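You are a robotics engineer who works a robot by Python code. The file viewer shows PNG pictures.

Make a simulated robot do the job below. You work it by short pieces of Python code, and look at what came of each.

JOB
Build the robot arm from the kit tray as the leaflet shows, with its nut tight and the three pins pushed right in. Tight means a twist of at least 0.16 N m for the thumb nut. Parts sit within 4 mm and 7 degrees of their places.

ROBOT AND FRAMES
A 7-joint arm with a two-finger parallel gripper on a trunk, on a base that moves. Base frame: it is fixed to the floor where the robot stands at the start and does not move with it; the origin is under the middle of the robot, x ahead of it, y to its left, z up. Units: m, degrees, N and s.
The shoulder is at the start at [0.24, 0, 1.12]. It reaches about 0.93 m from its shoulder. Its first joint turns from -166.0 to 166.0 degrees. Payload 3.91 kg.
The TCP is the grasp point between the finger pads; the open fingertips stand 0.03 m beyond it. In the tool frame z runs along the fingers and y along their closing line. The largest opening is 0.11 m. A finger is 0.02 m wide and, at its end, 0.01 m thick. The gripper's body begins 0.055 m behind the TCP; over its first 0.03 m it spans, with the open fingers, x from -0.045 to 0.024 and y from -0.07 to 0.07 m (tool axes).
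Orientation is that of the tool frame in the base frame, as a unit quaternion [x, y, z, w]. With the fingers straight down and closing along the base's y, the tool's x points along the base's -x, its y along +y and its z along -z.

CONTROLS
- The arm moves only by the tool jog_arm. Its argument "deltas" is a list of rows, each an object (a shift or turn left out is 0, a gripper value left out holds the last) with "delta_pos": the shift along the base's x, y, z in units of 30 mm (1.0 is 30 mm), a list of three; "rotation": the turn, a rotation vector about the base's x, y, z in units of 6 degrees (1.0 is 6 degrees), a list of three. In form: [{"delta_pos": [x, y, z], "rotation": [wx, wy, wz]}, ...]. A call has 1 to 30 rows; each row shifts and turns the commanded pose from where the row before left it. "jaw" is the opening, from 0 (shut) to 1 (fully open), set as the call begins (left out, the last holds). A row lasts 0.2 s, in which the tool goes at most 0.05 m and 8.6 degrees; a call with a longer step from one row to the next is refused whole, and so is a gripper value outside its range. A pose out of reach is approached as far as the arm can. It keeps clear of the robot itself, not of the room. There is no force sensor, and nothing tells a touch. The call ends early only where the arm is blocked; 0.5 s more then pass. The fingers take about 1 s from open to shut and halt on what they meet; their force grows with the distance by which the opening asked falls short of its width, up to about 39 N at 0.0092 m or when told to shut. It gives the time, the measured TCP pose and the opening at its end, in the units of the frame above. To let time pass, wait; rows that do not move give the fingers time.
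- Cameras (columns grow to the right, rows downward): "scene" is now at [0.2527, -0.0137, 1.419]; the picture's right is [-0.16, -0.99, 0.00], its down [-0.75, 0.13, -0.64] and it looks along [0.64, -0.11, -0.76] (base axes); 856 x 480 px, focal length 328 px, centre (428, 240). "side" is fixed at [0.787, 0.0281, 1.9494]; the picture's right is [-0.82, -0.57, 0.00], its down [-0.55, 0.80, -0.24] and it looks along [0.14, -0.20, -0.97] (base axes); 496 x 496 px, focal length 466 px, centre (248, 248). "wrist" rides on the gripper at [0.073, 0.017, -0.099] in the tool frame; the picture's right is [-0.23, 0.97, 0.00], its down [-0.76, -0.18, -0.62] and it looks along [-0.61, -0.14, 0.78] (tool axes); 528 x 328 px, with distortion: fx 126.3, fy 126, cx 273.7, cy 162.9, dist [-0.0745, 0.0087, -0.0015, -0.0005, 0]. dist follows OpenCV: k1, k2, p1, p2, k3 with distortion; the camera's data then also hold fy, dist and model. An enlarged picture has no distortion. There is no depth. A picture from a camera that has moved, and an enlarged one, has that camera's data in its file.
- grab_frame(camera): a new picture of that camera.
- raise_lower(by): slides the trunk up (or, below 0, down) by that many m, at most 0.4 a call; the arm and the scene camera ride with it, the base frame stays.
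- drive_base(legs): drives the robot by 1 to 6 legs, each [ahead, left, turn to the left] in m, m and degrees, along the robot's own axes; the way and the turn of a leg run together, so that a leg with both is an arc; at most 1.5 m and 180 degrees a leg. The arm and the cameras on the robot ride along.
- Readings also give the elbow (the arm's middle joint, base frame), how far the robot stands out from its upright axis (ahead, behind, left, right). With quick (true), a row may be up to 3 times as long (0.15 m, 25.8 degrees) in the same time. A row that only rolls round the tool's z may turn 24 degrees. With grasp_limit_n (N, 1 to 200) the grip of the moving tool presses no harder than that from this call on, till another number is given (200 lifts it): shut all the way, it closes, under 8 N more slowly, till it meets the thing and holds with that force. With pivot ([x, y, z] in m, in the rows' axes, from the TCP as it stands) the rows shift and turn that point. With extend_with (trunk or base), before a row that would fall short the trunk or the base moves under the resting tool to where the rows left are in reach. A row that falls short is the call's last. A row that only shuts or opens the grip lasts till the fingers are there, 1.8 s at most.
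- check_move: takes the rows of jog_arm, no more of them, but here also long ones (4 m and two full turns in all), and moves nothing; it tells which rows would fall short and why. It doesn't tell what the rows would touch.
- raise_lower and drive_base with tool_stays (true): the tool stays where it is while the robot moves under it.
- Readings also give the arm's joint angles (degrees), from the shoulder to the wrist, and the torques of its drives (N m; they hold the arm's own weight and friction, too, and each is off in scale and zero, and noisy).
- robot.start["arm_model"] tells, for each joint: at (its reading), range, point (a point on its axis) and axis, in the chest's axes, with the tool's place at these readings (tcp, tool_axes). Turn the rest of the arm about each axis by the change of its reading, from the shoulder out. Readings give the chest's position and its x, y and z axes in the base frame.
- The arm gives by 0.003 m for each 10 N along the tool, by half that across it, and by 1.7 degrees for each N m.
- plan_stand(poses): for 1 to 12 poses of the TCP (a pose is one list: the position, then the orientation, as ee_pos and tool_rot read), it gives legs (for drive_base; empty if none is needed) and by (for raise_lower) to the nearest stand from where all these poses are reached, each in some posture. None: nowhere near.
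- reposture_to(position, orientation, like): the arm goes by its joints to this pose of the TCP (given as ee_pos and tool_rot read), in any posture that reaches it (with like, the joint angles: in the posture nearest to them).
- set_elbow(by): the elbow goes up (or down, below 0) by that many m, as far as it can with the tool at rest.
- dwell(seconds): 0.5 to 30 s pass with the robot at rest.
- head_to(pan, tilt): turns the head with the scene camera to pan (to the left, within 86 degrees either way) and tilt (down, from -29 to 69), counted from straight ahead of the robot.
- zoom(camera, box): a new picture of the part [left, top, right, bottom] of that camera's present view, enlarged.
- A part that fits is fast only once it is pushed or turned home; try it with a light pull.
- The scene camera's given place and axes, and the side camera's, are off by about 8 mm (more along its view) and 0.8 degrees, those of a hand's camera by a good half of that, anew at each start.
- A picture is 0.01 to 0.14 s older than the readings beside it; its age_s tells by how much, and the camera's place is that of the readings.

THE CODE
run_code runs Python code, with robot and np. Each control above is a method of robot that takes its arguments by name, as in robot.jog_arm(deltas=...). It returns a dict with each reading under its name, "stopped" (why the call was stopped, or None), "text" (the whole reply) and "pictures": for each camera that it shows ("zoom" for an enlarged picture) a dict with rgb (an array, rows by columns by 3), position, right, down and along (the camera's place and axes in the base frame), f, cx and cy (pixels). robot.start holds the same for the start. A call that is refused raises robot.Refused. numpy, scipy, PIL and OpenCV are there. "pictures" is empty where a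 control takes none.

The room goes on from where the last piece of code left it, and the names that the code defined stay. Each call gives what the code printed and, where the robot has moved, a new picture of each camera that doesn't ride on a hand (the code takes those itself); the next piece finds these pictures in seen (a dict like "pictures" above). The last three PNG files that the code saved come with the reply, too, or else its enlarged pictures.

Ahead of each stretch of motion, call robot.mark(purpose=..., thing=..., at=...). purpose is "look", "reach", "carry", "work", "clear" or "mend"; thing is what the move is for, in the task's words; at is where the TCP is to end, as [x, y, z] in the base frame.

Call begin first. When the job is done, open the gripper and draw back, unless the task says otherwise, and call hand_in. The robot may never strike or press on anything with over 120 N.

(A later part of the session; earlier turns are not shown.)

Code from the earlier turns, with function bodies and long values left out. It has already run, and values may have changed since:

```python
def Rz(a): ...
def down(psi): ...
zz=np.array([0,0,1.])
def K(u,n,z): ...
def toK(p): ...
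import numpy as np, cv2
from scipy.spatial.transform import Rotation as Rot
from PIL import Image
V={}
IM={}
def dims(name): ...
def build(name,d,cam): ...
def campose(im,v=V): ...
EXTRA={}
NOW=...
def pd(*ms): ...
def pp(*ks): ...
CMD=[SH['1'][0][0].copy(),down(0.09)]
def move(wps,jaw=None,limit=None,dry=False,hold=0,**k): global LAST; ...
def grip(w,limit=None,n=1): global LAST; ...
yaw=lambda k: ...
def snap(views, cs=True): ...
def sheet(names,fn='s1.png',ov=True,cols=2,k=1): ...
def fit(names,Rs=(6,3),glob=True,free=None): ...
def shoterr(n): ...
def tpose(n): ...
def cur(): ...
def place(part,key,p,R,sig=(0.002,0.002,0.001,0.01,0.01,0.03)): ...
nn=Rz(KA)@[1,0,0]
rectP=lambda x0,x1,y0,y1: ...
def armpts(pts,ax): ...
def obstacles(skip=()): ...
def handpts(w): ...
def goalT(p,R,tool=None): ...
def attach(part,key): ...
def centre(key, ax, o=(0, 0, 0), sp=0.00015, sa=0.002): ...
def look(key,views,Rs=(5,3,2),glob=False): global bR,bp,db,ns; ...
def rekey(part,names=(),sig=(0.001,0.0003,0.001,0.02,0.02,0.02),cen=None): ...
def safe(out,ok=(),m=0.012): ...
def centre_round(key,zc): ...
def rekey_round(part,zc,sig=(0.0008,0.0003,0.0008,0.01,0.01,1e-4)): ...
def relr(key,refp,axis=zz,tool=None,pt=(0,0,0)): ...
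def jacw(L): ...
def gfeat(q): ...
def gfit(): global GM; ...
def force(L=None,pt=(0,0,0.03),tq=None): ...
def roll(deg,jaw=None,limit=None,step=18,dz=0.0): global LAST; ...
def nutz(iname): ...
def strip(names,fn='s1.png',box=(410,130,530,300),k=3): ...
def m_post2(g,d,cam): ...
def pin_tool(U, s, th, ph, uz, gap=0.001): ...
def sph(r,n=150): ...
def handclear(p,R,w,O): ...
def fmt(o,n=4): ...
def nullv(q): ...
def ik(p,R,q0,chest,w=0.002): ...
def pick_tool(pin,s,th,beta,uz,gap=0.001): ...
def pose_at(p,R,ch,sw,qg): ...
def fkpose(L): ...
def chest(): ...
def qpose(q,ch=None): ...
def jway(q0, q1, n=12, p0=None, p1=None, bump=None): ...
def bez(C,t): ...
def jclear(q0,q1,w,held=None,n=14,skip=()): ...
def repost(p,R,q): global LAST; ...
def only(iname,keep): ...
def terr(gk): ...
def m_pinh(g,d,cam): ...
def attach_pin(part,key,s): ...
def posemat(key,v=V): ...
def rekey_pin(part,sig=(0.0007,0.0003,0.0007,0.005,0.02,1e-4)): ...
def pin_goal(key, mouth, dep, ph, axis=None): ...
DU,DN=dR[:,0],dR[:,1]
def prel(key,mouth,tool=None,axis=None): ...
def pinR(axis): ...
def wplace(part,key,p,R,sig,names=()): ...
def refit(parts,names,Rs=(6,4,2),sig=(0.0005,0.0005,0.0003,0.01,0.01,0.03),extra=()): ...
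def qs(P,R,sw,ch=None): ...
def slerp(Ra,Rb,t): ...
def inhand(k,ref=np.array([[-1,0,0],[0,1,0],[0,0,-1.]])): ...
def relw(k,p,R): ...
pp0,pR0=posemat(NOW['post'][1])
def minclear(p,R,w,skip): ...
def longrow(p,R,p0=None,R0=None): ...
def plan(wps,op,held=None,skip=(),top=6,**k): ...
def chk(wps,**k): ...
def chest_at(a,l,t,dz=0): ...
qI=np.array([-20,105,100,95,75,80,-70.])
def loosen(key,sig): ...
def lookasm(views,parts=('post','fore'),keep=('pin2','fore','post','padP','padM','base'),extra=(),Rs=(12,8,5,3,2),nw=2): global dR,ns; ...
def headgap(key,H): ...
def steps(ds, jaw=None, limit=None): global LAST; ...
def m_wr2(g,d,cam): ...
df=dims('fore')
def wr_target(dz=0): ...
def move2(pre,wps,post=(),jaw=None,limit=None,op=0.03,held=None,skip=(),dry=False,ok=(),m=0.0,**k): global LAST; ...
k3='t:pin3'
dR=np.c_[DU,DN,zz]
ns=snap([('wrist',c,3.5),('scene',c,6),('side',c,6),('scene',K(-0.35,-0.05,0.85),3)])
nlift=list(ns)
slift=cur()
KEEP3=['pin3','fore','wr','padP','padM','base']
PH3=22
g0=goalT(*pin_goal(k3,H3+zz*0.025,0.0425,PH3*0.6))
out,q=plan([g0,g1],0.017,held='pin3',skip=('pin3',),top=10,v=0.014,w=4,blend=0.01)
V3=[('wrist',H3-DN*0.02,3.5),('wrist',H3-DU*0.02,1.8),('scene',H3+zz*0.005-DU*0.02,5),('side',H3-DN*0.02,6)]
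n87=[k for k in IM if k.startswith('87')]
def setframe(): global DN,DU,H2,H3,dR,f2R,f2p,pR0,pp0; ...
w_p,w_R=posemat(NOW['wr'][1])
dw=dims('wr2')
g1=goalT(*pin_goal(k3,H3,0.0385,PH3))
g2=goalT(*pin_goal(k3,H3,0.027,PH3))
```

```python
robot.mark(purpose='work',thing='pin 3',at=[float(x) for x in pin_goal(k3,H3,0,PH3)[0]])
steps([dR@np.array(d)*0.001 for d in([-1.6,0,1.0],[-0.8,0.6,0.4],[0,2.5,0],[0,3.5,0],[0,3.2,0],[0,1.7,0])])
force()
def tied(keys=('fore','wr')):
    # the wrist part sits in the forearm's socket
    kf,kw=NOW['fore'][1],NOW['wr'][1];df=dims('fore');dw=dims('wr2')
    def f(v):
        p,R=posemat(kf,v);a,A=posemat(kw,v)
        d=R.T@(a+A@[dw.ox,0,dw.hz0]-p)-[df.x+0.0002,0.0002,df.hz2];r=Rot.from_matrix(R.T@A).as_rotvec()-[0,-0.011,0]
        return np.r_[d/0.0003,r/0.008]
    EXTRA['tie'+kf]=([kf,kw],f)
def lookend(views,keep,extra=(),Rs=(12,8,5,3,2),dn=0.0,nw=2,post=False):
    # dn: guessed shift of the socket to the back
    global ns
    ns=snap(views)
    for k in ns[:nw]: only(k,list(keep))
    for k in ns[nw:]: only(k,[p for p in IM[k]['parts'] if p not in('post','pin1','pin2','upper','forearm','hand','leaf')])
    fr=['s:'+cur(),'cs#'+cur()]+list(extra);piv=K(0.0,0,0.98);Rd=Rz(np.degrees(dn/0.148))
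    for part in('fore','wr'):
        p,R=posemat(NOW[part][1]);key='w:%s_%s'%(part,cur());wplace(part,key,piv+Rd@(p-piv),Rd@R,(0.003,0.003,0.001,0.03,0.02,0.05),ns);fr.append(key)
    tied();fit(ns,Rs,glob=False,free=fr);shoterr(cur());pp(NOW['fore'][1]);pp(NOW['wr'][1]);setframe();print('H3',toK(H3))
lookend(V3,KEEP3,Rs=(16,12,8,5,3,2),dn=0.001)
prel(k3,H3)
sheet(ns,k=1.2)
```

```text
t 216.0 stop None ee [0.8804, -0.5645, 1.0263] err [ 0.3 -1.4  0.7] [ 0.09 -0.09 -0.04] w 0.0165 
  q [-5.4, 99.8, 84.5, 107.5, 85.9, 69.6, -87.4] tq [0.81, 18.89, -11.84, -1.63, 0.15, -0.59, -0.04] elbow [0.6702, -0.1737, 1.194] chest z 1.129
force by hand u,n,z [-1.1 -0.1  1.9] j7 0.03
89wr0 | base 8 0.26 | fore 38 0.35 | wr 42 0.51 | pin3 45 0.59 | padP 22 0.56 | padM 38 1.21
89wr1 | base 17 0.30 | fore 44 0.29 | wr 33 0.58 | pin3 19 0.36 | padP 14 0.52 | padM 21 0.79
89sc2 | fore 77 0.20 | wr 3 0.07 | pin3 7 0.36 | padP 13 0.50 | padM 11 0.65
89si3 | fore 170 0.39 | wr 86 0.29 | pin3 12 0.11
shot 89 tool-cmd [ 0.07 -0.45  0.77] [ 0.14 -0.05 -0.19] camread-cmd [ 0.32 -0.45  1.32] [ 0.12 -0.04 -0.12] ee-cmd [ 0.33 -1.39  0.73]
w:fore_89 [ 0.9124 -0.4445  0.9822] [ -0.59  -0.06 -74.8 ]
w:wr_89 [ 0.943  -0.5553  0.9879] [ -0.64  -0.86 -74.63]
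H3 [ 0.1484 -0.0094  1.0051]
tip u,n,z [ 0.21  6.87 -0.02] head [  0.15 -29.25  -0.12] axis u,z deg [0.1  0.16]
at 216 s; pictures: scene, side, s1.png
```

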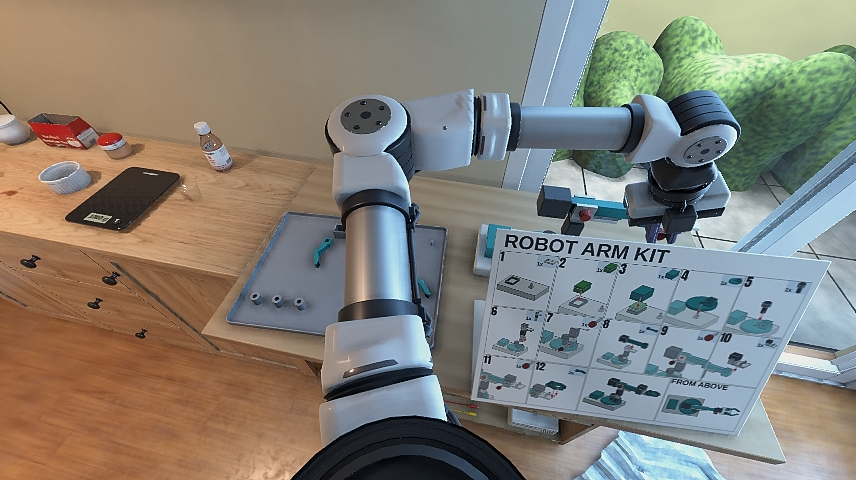

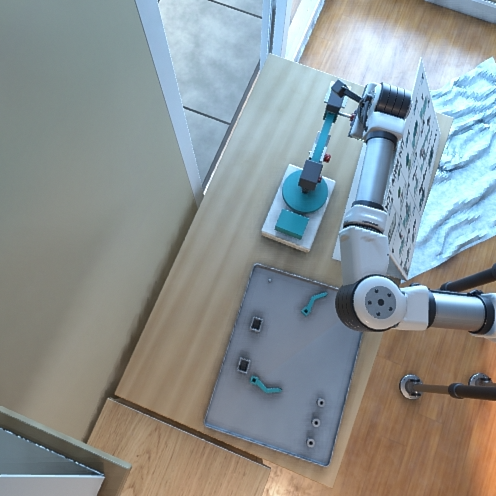

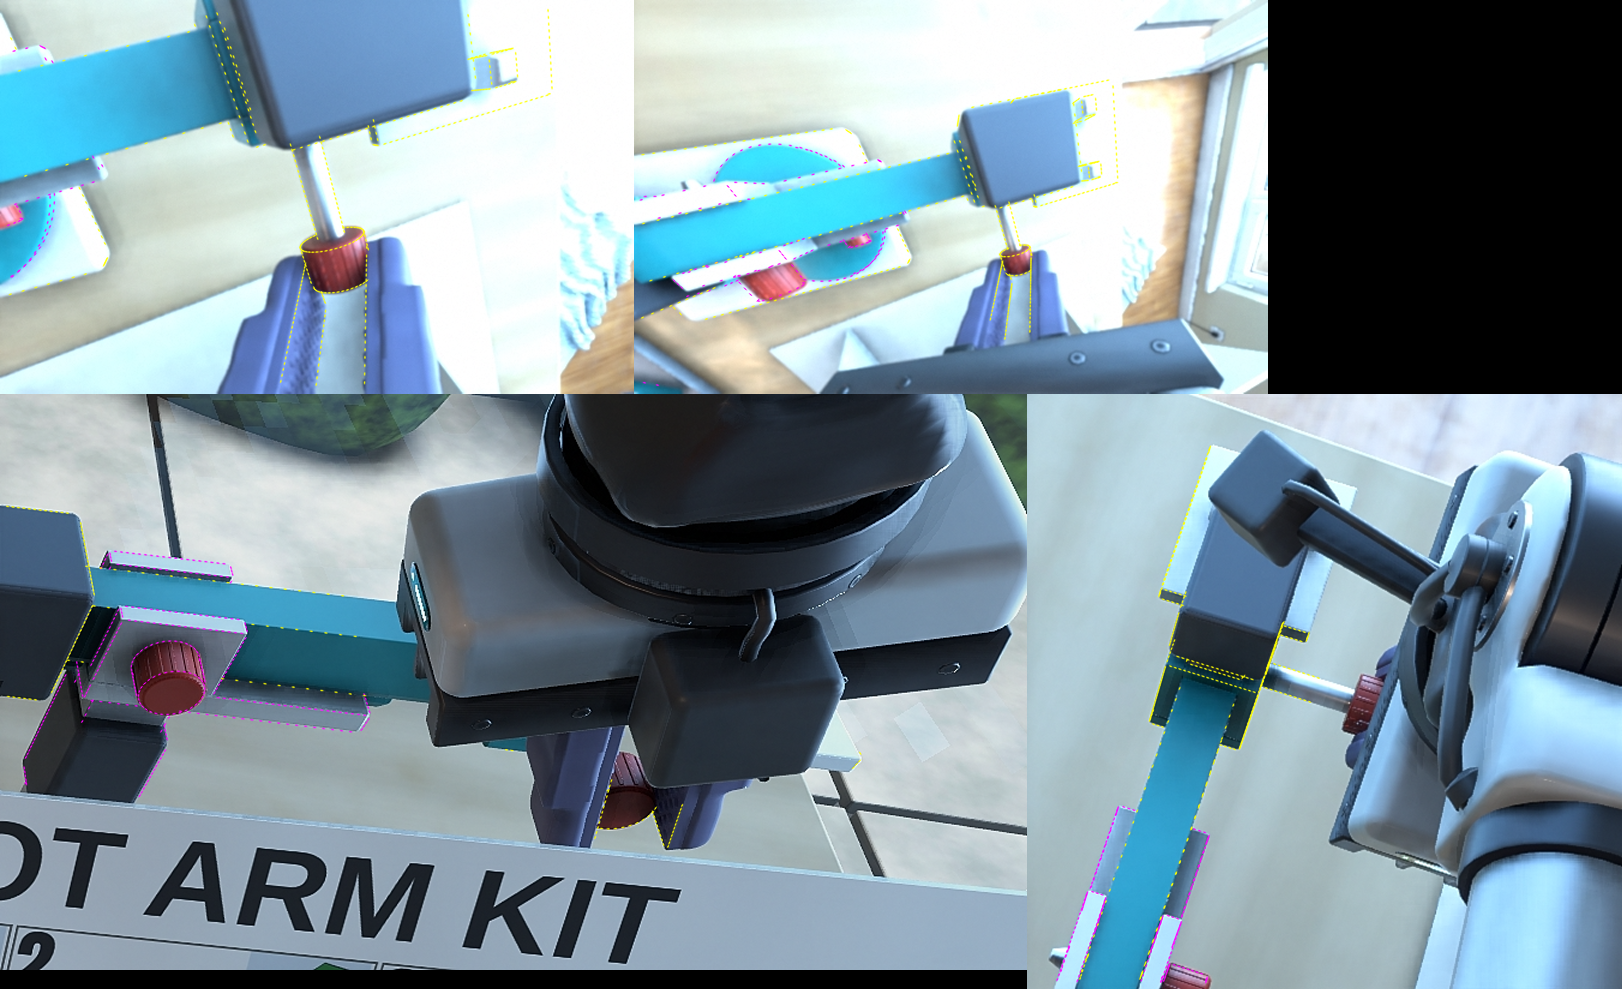

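```python
steps([dR@np.array(d)*0.001 for d in([-0.1,2,-0.2],[0,4,-0.1],[0,4,0],[0,4,0])])
force()
lookend(V3,KEEP3,Rs=(16,12,8,5,3,2),dn=0.001)
prel(k3,H3)
sheet(ns,k=1.0)
```

```text
t 217.2 stop None ee [0.8943, -0.5603, 1.0247] err [ 0.7 -1.  -0.6] [-0.01 -0.12 -0.16] w 0.0165 
  q [-5.0, 99.4, 84.8, 104.9, 85.7, 69.6, -84.9] tq [-0.33, 18.45, -9.59, -1.82, 0.42, -0.15, -0.17] elbow [0.673, -0.1756, 1.1898] chest z 1.1291
force by hand u,n,z [-0.8  1.7 -2.4] j7 -0.10
90wr0 | base 5 0.62 | fore 34 0.25 | wr 27 0.62 | pin3 36 0.83 | padP 25 0.58 | padM 45 1.39
90wr1 | base 20 0.13 | fore 38 0.27 | wr 35 0.40 | pin3 19 0.59 | padP 13 0.51 | padM 22 0.79
90sc2 | fore 73 0.16 | wr 19 0.18 | pin3 8 0.46 | padP 13 0.52 | padM 13 0.83
90si3 | fore 149 0.39 | wr 41 0.20 | pin3 6 0.16
shot 90 tool-cmd [ 0.81 -0.16  0.48] [ 0.09 -0.2  -0.26] camread-cmd [1.03 0.45 0.58] [ 0.08 -0.2  -0.23] ee-cmd [ 0.75 -0.96 -0.57]
w:fore_90 [ 0.9138 -0.4437  0.9826] [ -0.97   0.11 -73.37]
w:wr_90 [ 0.9469 -0.5538  0.9879] [ -0.93  -0.63 -73.44]
H3 [ 0.1482 -0.0048  1.0052]
tip u,n,z [ 0.49 17.11 -0.58] head [ -0.53 -18.99  -0.75] axis u,z deg [1.61 0.28]
at 217 s; pictures: scene, side, s1.png
```

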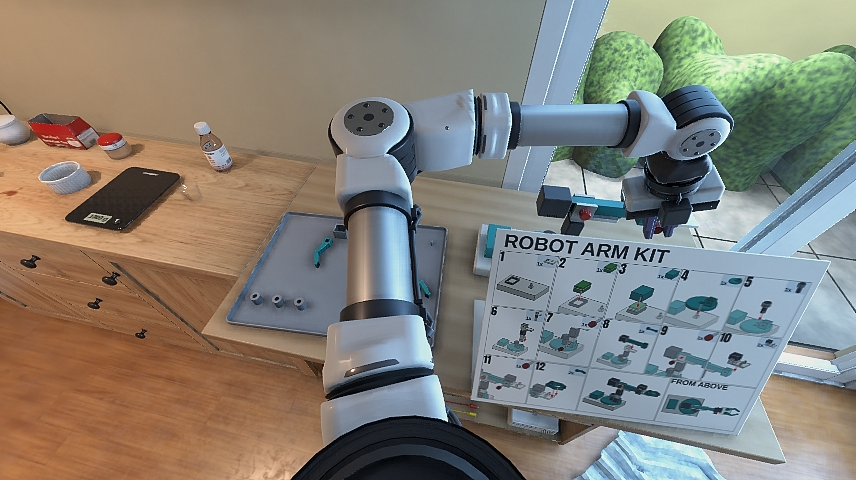

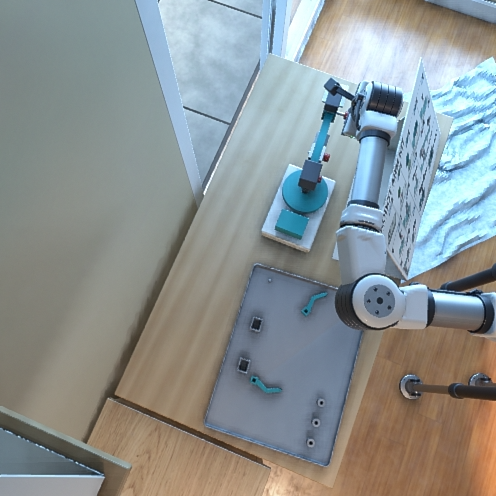

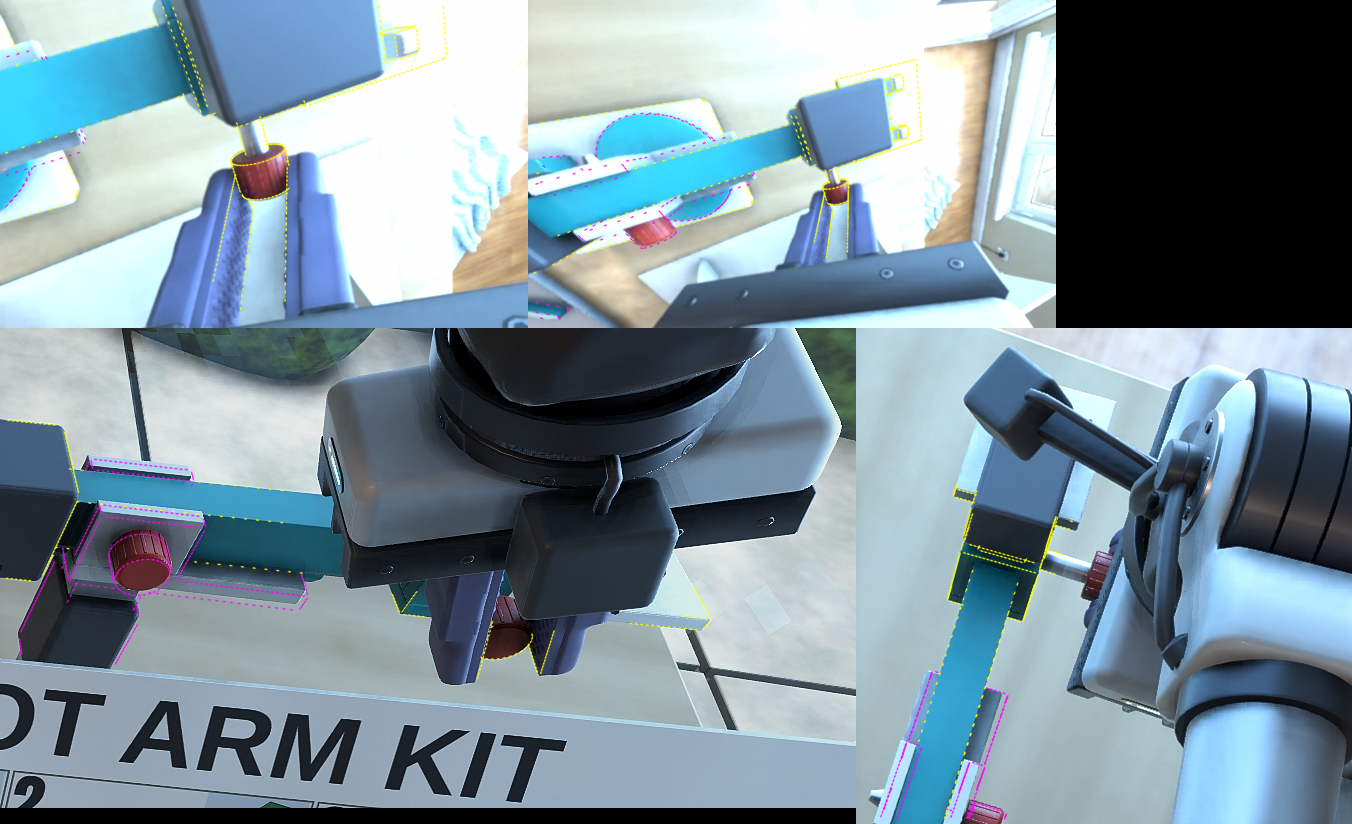

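```python
AX=f2R[:,1]
g1=goalT(*pin_goal(k3,H3,0.0185,PH3,axis=AX));g2=goalT(*pin_goal(k3,H3,0.008,PH3,axis=AX))
print((dR.T@(g1[0]-CMD[0])*1000).round(2),(dR.T@(g2[0]-CMD[0])*1000).round(2))
out,q=plan([g1,g2],0.017,skip=('pin3',),top=4,v=0.003,w=1,blend=0.001)
move([g1,g2],v=0.003,w=1,blend=0.001)
force()
lookend(V3,KEEP3,Rs=(16,12,8,5,3,2),dn=0.0005)
prel(k3,H3)
sheet(ns,k=1.0)
```

```text
[1.1  0.71 1.48] [ 1.1  11.21  1.31]
6 rows; every row is in reach
clear: finger-wr 4.5 @6 | finger-fore 12.2 @6 | finger-post 34.5 @6 | rail-wr 41.1 @6 | joint margin 25 q [ -4.  99.  85. 102.  85.  70. -85.]
t 218.9 stop None ee [0.9062, -0.5579, 1.0254] err [ 1.6 -0.7 -1.2] [ 0.04 -0.   -0.04] w 0.0165 
  q [-4.0, 99.3, 84.9, 101.8, 84.5, 70.4, -84.7] tq [0.58, 19.0, -10.61, -1.51, 0.26, -0.55, -0.12] elbow [0.6768, -0.1827, 1.1879] chest z 1.1291
force by hand u,n,z [ 0.3  0.4 -1.3] j7 -0.05
91wr0 | base 6 0.78 | fore 58 0.35 | wr 46 0.63 | pin3 15 0.58 | padP 23 0.51 | padM 45 1.37
91wr1 | base 16 0.23 | fore 73 0.49 | wr 39 0.59 | pin3 8 0.67 | padP 14 0.38 | padM 22 0.75
91sc2 | fore 85 0.13 | wr 51 0.28 | pin3 10 0.53 | padP 14 0.66 | padM 16 0.36
91si3 | fore 97 0.30 | wr 25 0.24
shot 91 tool-cmd [2.28 0.24 0.44] [ 0.04 -0.03 -0.03] camread-cmd [2.6  0.35 0.73] [ 0.03 -0.04  0.  ] ee-cmd [ 1.59 -0.71 -1.17]
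w:fore_91 [ 0.9133 -0.4438  0.9827] [ -1.1    0.04 -73.38]
w:wr_91 [ 0.9464 -0.5538  0.9882] [ -0.93  -0.71 -73.47]
H3 [ 0.1482 -0.0054  1.0055]
tip u,n,z [-0.07 30.13 -0.96] head [ 0.08 -5.98 -0.24] axis u,z deg [-0.24 -1.14]
at 219 s; pictures: scene, side, s1.png
```

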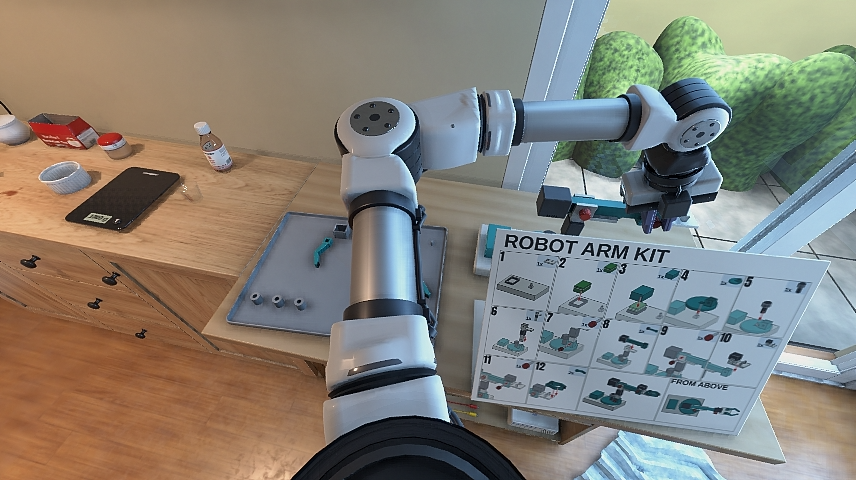

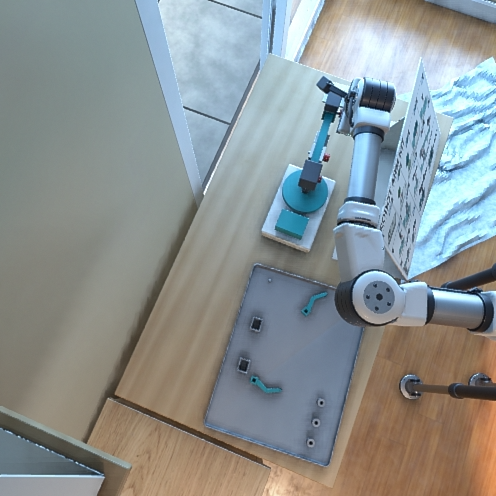

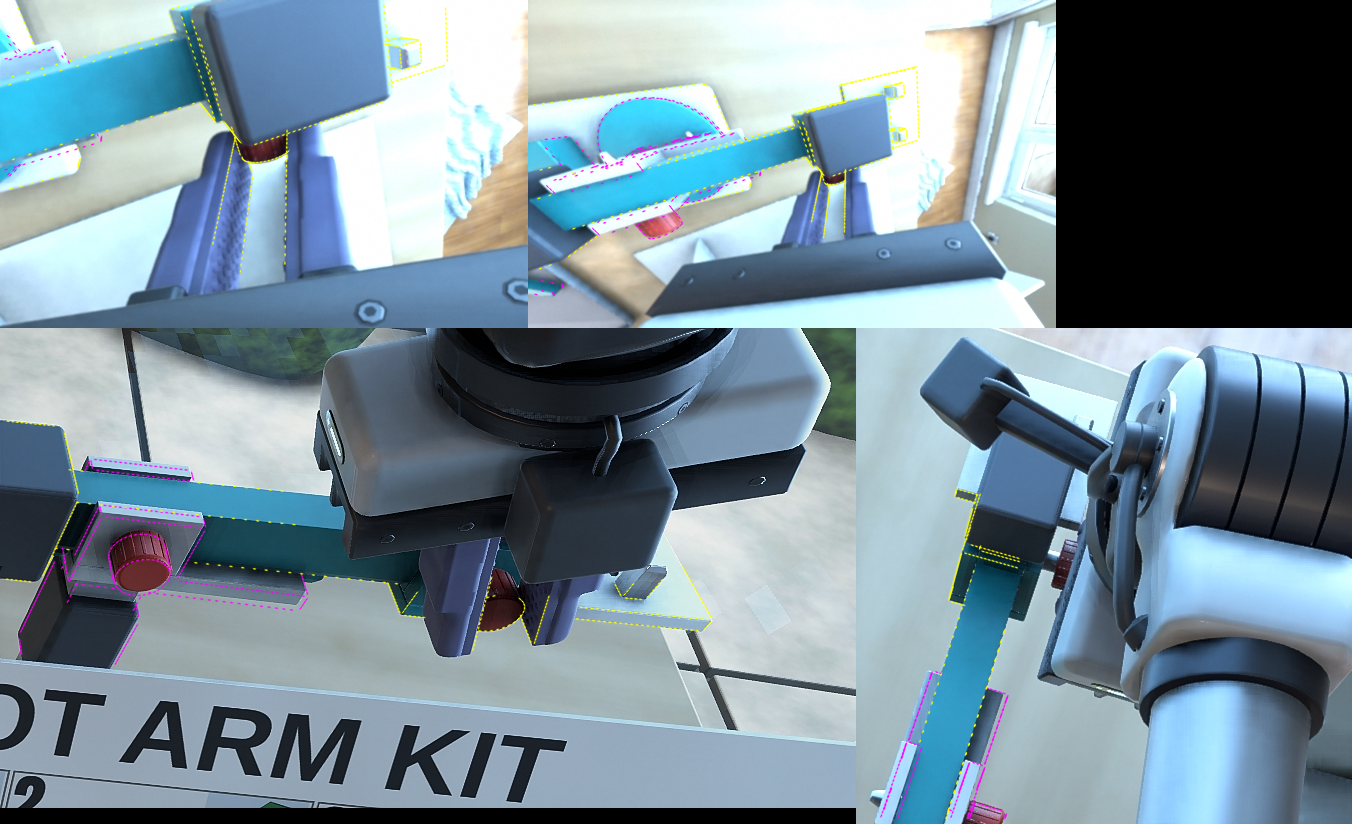

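```python
steps([AX*0.002+zz*0.0002,AX*0.0025,AX*0.0018,AX*0.0008])
force()
V3b=[('wrist',H3+DN*0.015,3.5),('wrist',H3-DU*0.02,1.8),('scene',H3+zz*0.005-DU*0.02,5),('side',H3,6),('side',H3+DN*0.01,12),('side',K(-0.03,0,0.86),4)]
lookend(V3b,KEEP3,Rs=(12,8,5,3,2),dn=0.0008)
prel(k3,H3)
sheet(ns,ov=False,k=1.0)
```

```text
t 219.8 stop None ee [0.9122, -0.555, 1.025] err [ 0.8  0.2 -1.7] [ 0.04 -0.   -0.04] w 0.0165 
  q [-3.7, 99.1, 85.0, 100.6, 84.3, 70.5, -83.7] tq [0.25, 19.32, -10.9, -2.1, 0.39, -0.49, -0.12] elbow [0.6815, -0.1794, 1.1887] chest z 1.1291
force by hand u,n,z [ 0.   1.2 -0.7] j7 -0.05
92wr0 | base 7 0.73 | fore 79 0.40 | wr 71 0.62 | pin3 6 0.78 | padP 12 0.55 | padM 30 1.28
92wr1 | base 15 0.36 | fore 70 0.42 | wr 35 0.65 | pin3 4 0.64 | padP 11 0.27 | padM 22 0.76
92sc2 | fore 93 0.21 | wr 66 0.33 | pin3 9 0.17 | padP 15 0.63 | padM 16 0.44
92si3 | fore 86 0.26 | wr 23 0.20
92si4 | fore 86 0.46 | wr 44 0.45
92si5 | cov 100 0.28 | disc 114 0.65 | base 109 0.27 | fore 90 0.28 | nut 16 0.23
shot 92 tool-cmd [ 1.22 -0.18  0.13] [ 0.02  0.03 -0.05] camread-cmd [1.47 0.2  0.  ] [ 0.01  0.02 -0.03] ee-cmd [ 0.79  0.15 -1.65]
w:fore_92 [ 0.9136 -0.444   0.9825] [ -1.28  -0.02 -73.2 ]
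w:wr_92 [ 0.947  -0.5538  0.9879] [ -1.12  -0.86 -73.34]
H3 [ 0.1484 -0.0046  1.0054]
tip u,n,z [-0.11 35.33 -1.18] head [-0.08 -0.78 -0.42] axis u,z deg [-0.05 -1.21]
at 220 s; pictures: scene, side, s1.png
```

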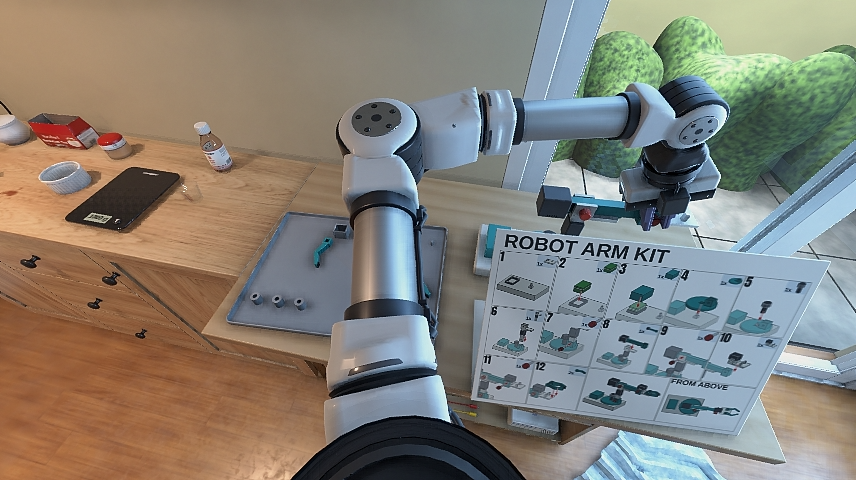

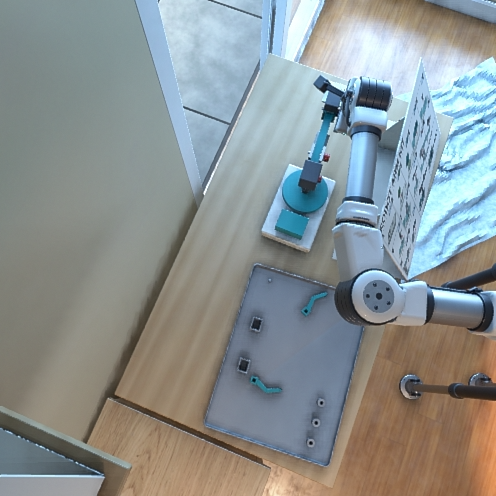

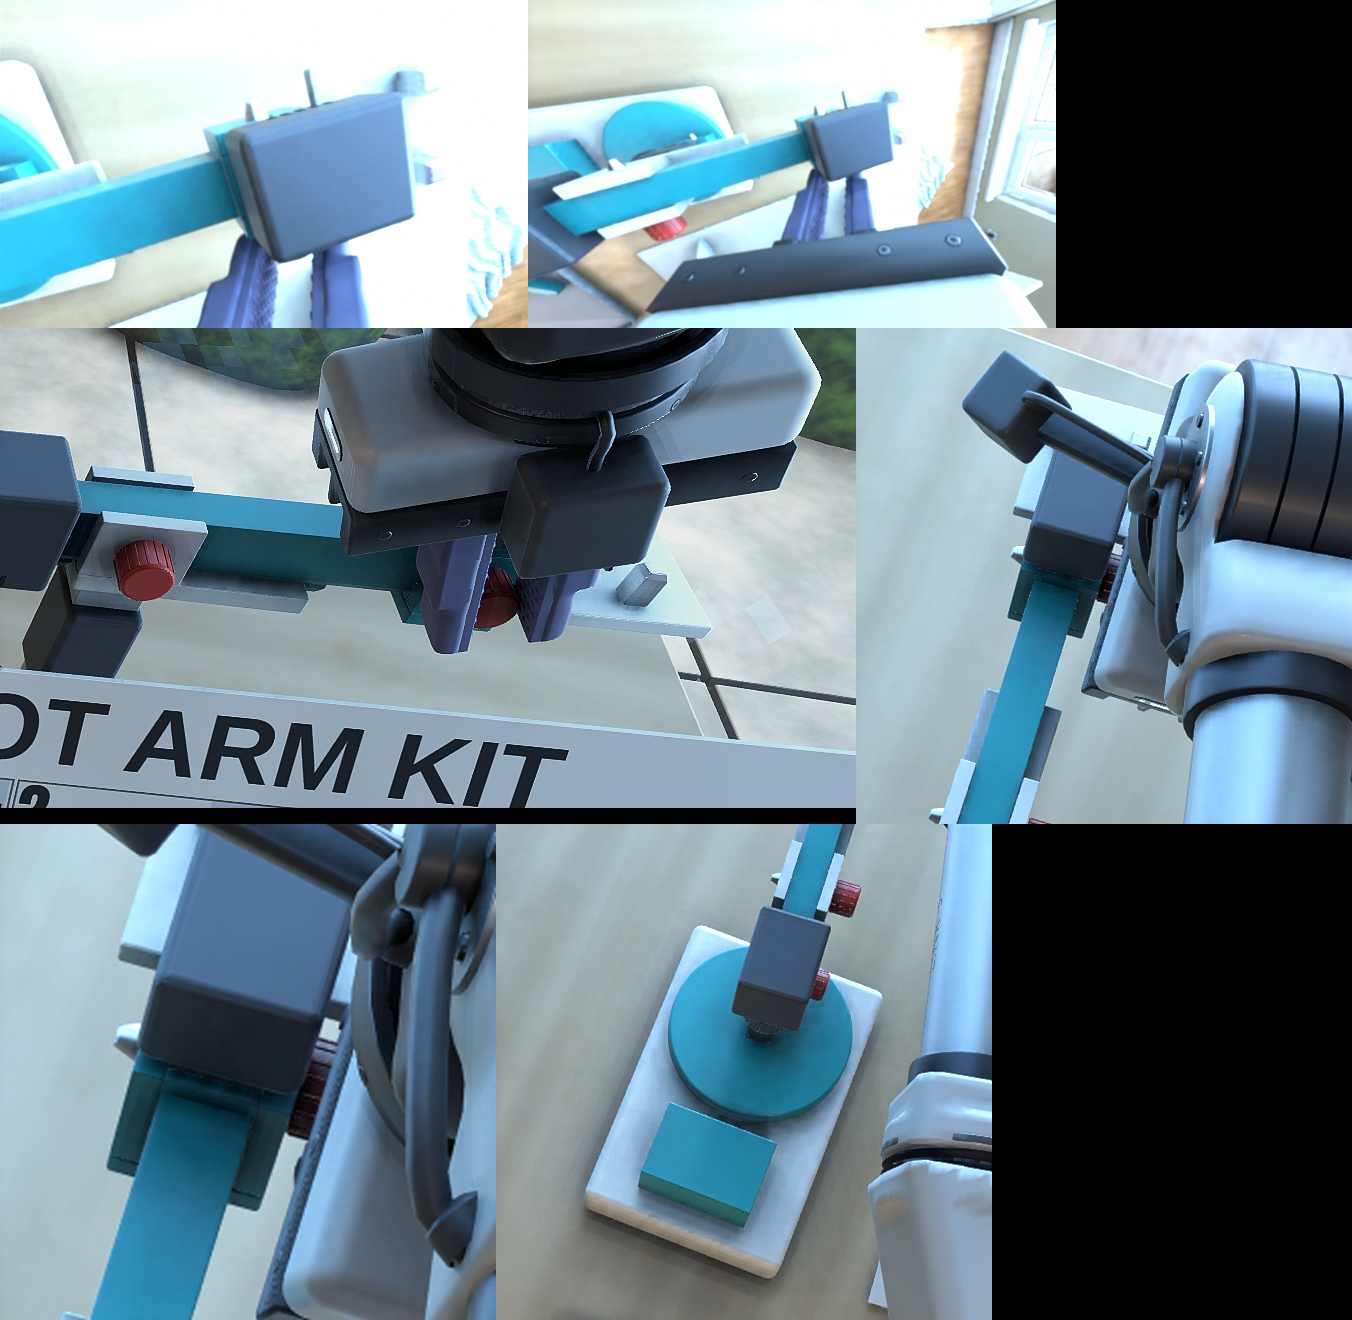

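```python
steps([AX*0.0007,[0,0,0],-AX*0.001,-AX*0.001,-AX*0.001])
force()
lookend(V3b[:5],KEEP3,Rs=(12,8,5,3,2),dn=-0.002)
prel(k3,H3)
tp,tR=tpose(cur());a,A=posemat(k3);pin3p,pin3R=tp+tR@a,tR@A
robot.mark(purpose='clear',thing='pin 3',at=[float(x) for x in CMD[0]-DN*0.012+zz*0.06])
grip(0.0228)
R_=np.c_[np.cross(zz,-DN),zz,-DN]
place('pin3','w:pin3b',pin3p,R_,(0.002,0.003,0.001,0.02,0.005,0.02))
lookend(V3b[:5],KEEP3,Rs=(8,5,3,2),dn=0,extra=['w:pin3b'])
headgap('w:pin3b',H3)
sheet(ns,ov=False,k=1.0)
```

```text
t 221.2 stop None ee [0.9104, -0.5558, 1.027] err [1.2 0.  0.3] [0.14 0.04 0.08] w 0.0165 
  q [-3.9, 99.3, 84.8, 101.1, 84.2, 70.6, -84.1] tq [0.69, 19.92, -11.63, -1.24, 0.05, -0.6, -0.06] elbow [0.6777, -0.1817, 1.1908] chest z 1.129
force by hand u,n,z [-0.9 -0.3  1.2] j7 0.01
93wr0 | base 8 0.95 | fore 79 0.45 | wr 73 0.74 | pin3 5 1.04 | padP 12 0.60 | padM 29 1.36
93wr1 | base 9 0.51 | fore 65 0.43 | wr 31 0.33 | pin3 5 0.54 | padP 11 0.40 | padM 22 0.79
93sc2 | fore 96 0.23 | wr 64 0.32 | pin3 10 0.64 | padP 14 0.68 | padM 16 0.33
93si3 | fore 101 0.41 | wr 23 0.22
93si4 | fore 108 0.54 | wr 45 0.47
shot 93 tool-cmd [1.27 0.55 1.3 ] [0.05 0.06 0.04] camread-cmd [1.7  0.63 1.47] [0.04 0.05 0.07] ee-cmd [1.19 0.01 0.31]
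w:fore_93 [ 0.9121 -0.4437  0.9822] [ -0.72  -0.47 -73.38]
w:wr_93 [ 0.9452 -0.5536  0.9886] [ -0.58  -1.31 -73.56]
H3 [ 0.1476 -0.0066  1.0059]
tip u,n,z [-0.09 35.22 -0.5 ] head [ 0.11 -0.89  0.27] axis u,z deg [-0.32 -1.23]
t 222.0 stop None ee [0.9104, -0.5563, 1.0271] err [ 1.2 -0.5  0.4] [0.14 0.04 0.08] w 0.0225 
  q [-3.7, 99.3, 84.8, 100.9, 84.2, 70.6, -84.1] tq [0.49, 19.49, -10.94, -1.53, 0.11, -0.63, -0.03] elbow [0.679, -0.1843, 1.1918] chest z 1.1291
94wr0 | base 9 1.06 | fore 85 0.36 | wr 73 0.44 | pin3 7 0.63 | padP 10 1.34 | padM 36 1.24
94wr1 | base 18 0.13 | fore 82 0.43 | wr 49 0.50 | pin3 5 0.28 | padP 11 0.78 | padM 24 0.82
94sc2 | fore 95 0.65 | wr 48 0.80 | pin3 12 0.65 | padP 12 1.05 | padM 19 1.83
94si3 | fore 105 0.35 | wr 25 0.23
94si4 | fore 101 0.69 | wr 47 0.29
shot 94 tool-cmd [ 1.71 -0.28  1.83] [0.07 0.04 0.11] camread-cmd [ 2.04 -0.05  1.67] [0.05 0.04 0.06] ee-cmd [ 1.19 -0.49  0.41]
w:fore_94 [ 0.9123 -0.4448  0.982 ] [ -0.78  -0.23 -73.62]
w:wr_94 [ 0.9447 -0.5548  0.9879] [ -0.7   -0.93 -73.65]
H3 [ 0.1488 -0.0072  1.0053]
head-mouth u,n,z [ 0.15 -0.81 -0.17]
at 222 s; pictures: scene, side, s1.png
```

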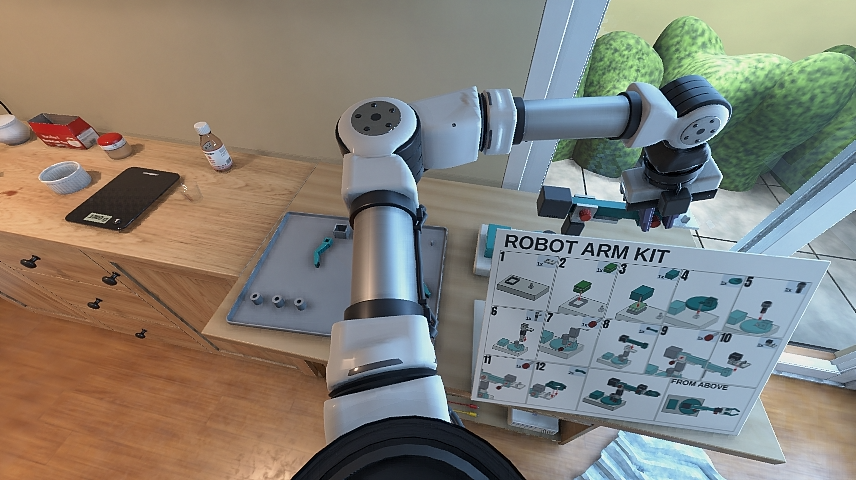

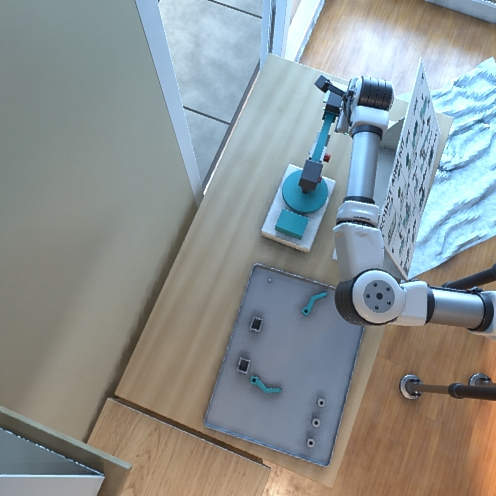

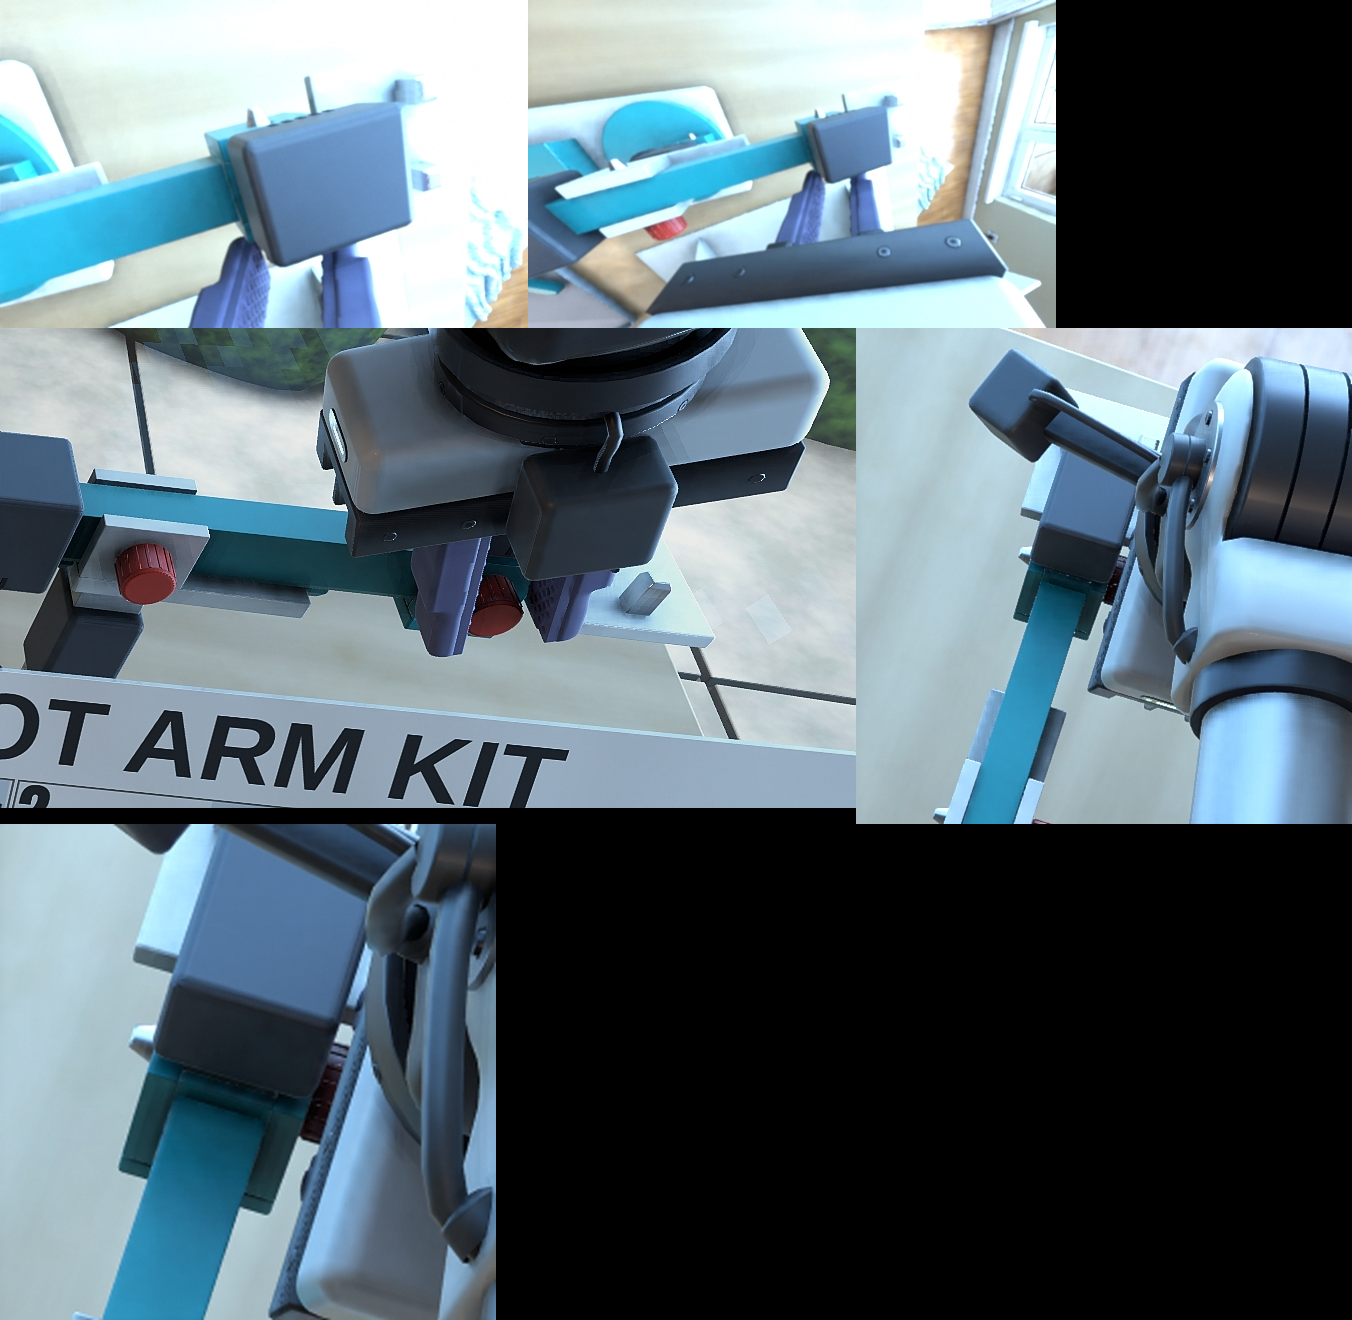

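```python
for m in('fA','fB'):
    pd(m);g=build(m,V['d:'+m],np.array([0.3,0.2,1]))
    for P,z0,z1 in g.o:print((P*1000).round(2).tolist(),round(z0*1000,1),round(z1*1000,1))
ns=snap([('scene',posemat('w:fB')[0]+posemat('w:fB')[1]@[0.03,0,0.01],10),('side',posemat('w:fB')[0]+posemat('w:fB')[1]@[0.03,0,0.01],10),('side',posemat('w:fA')[0]+posemat('w:fA')[1]@[0.03,0,0.01],10),('scene',posemat('w:fA')[0]+posemat('w:fA')[1]@[0.03,0,0.01],10)])
sheet(ns)
```

```text
fA a=8.17 i=4.29 h=13.48 y0=5.65 xe=36.15 ye=14.64 yi=5.92 xt=67.73 yt=-1.27 yp=-5.77 xp=59.22 z0=-0.10 z1=13.25
[[-8.17, -8.17], [8.17, -8.17], [8.17, 8.17], [-8.17, 8.17]] 0 13.5
[[8.17, -5.65], [36.15, -14.64], [36.15, -5.92], [8.17, 5.65]] -0.1 13.2
[[36.15, -14.64], [67.73, 1.27], [67.73, 5.77], [59.22, 5.77], [36.15, -5.92]] -0.1 13.2
fB a=8.22 i=4.33 h=13.68 y0=5.63 xe=36.00 ye=14.70 yi=5.94 xt=67.86 yt=-1.46 yp=-5.96 xp=59.10 z0=-0.05 z1=13.47
[[-8.22, -8.22], [8.22, -8.22], [8.22, 8.22], [-8.22, 8.22]] 0 13.7
[[8.22, 5.63], [36.0, 14.7], [36.0, 5.94], [8.22, -5.63]] -0.1 13.5
[[36.0, 14.7], [67.86, -1.46], [67.86, -5.96], [59.1, -5.96], [36.0, 5.94]] -0.1 13.5
at 222 s; pictures: s1.png
```

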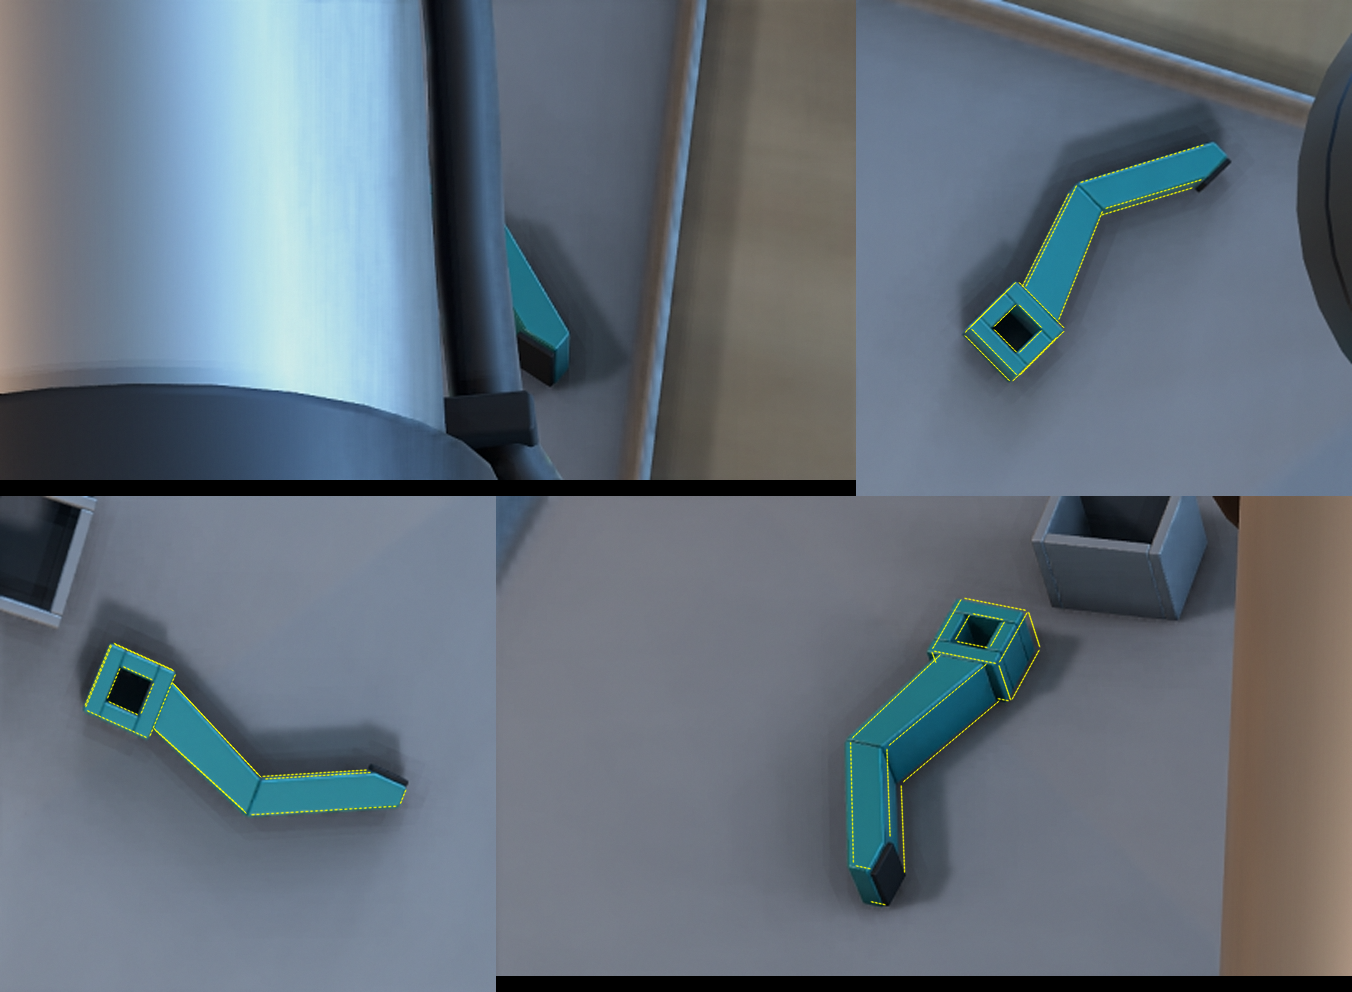

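```python
OFF=np.array([0.0008,-0.0002,0.001])
GB=np.array([0.0490,0.0036,0.033]);AB=-27.1
bp_,bR_=posemat('w:fB');PB=bp_+bR_@GB;RB=down(yaw('w:fB')+AB)
print(toK(PB),minclear(PB,RB,0.022,()))
def peg(s,dz=0):
    p,R=posemat(NOW['wr'][1]);dw=dims('wr2');return p+R@[dw.px,s*dw.py,dw.z1+dz],R
pg,Rg=peg(1);PT=pg+Rg@GB;RT=down(yaw(NOW['wr'][1])+AB)
print(toK(PT),minclear(PT,RT,0.02,()),pose_at(PT+[0,0,0.03],RT,chest(),65,qI-[0,0,0,0,0,0,60]).round())
p0,R0=CMD[0].copy(),CMD[1].copy()
w_out=(p0-DN*0.012-R0[:,2]*0.05,R0)
wps=[w_out,(K(0.03,-0.05,1.09),slerp(R0,RB,0.25)),(K(-0.13,-0.06,1.06),slerp(R0,RB,0.55)),(PB-OFF+nn*0.02+[0,0,0.13],slerp(R0,RB,0.92)),(PB-OFF+[0,0,0.05],RB),(PB-OFF+[0,0,0.004],RB)]
pre_=[-DN*0.002-R0[:,2]*0.001,-DN*0.003-R0[:,2]*0.005]
out,q=move2(pre_,wps,op=0.0228,dry=True,v=0.04,w=7.5,blend=0.02)
print([(k,round(v[0]*1000,1),v[1]) for k,v in out[8:16]])
```

```text
[-0.2336 -0.1256  0.8576] finger-tray 3.0 finger-fB 6.5 finger-table 8.1
[0.2468 0.0322 1.0375] finger-wr 7.5 finger-fore 65.9 [  36.  110.  109.   45.   63.   92. -124.]
18 rows; every row is in reach
clear: finger-pin3 1.3 @1 | finger-wr 3.3 @0 | finger-tray 4.7 @17.5 | finger-fore 5.0 @0 | finger-fB 6.6 @17.5 | finger-table 11.1 @18 | finger-post 30.7 @0 | rail-wr 40.0 @0 | joint margin 20 q [-52.  93. 102. 126.  95.  78. -92.]
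[(('finger', 'pin2'), np.float64(42.6), np.float64(5.5)), (('rail', 'post'), np.float64(44.6), 0), (('rail', 'fore'), np.float64(45.6), 0), (('bump', 'leaflet'), np.float64(48.3), np.float64(11.5)), (('wrist', 'leaflet'), np.float64(61.7), 17), (('rail', 'leaflet'), np.float64(64.3), 9), (('forearm', 'leaflet'), np.float64(64.6), 0), (('rail', 'pin3'), np.float64(70.2), 0)]
at 222 s; pictures: scene, side
```

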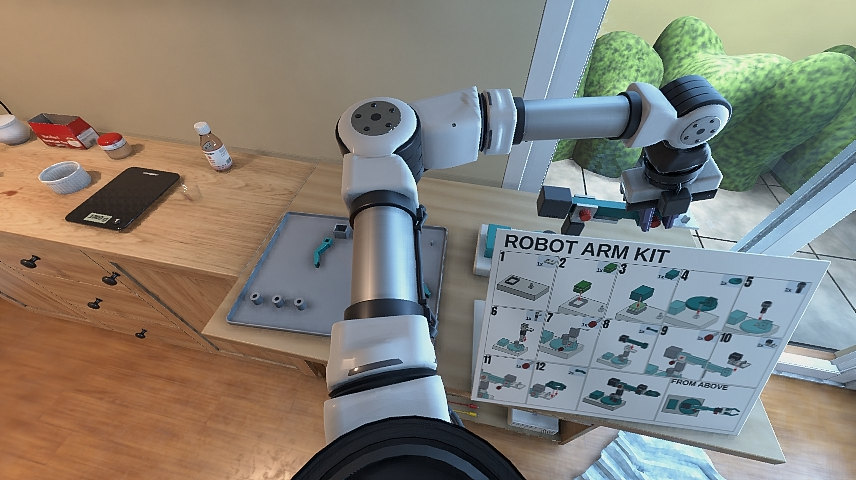

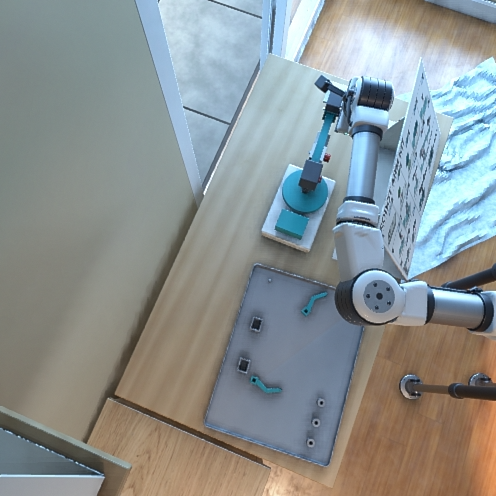

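```python
nm=ns[1];im=IM[nm]
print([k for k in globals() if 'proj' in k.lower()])
def drawpts(name,polys,k=2,fn='s1.png'):
    im=IM[name];cp,cR=campose(im);img=cv2.resize(np.ascontiguousarray(im['rgb']),None,fx=k,fy=k,interpolation=cv2.INTER_CUBIC)
    for P,col in polys:
        X=(np.array(P)-cp)@cR;uv=np.c_[X[:,0]/X[:,2]*im['f']+im['cx'],X[:,1]/X[:,2]*im['f']+im['cy']]*k
        cv2.polylines(img,[uv.round().astype(np.int32)],True,col,1)
    Image.fromarray(img).save(fn)
print(im.keys())
def foot(p,R,w,z=0.03,t=0.0105):
    return [([p+R@[x,s*y,z] for x,y in((-0.0102,w/2),(0.0102,w/2),(0.0102,w/2+t),(-0.0102,w/2+t))],(255,0,0)) for s in(-1,1)]
tr=[o for o in obstacles() if o[0]=='tray'][0]
pol=foot(PB,RB,0.0228)+[([tr[1]+tr[2]@[x,y,z1] for x,y in P],(255,255,0)) for P,z0,z1 in tr[3][1:]]
print([(np.round(P,3).tolist(),z0,z1) for P,z0,z1 in tr[3]])
drawpts(nm,pol)
```

```text
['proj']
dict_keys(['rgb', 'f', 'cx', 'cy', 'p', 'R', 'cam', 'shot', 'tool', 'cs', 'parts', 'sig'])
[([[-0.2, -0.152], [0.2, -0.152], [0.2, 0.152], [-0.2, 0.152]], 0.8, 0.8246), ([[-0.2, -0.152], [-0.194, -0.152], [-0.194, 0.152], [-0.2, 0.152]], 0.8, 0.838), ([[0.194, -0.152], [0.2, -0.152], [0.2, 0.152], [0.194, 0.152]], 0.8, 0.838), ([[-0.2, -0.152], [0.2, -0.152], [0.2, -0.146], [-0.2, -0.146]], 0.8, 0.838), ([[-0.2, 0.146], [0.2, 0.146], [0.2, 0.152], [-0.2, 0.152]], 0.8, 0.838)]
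at 222 s; pictures: s1.png
```

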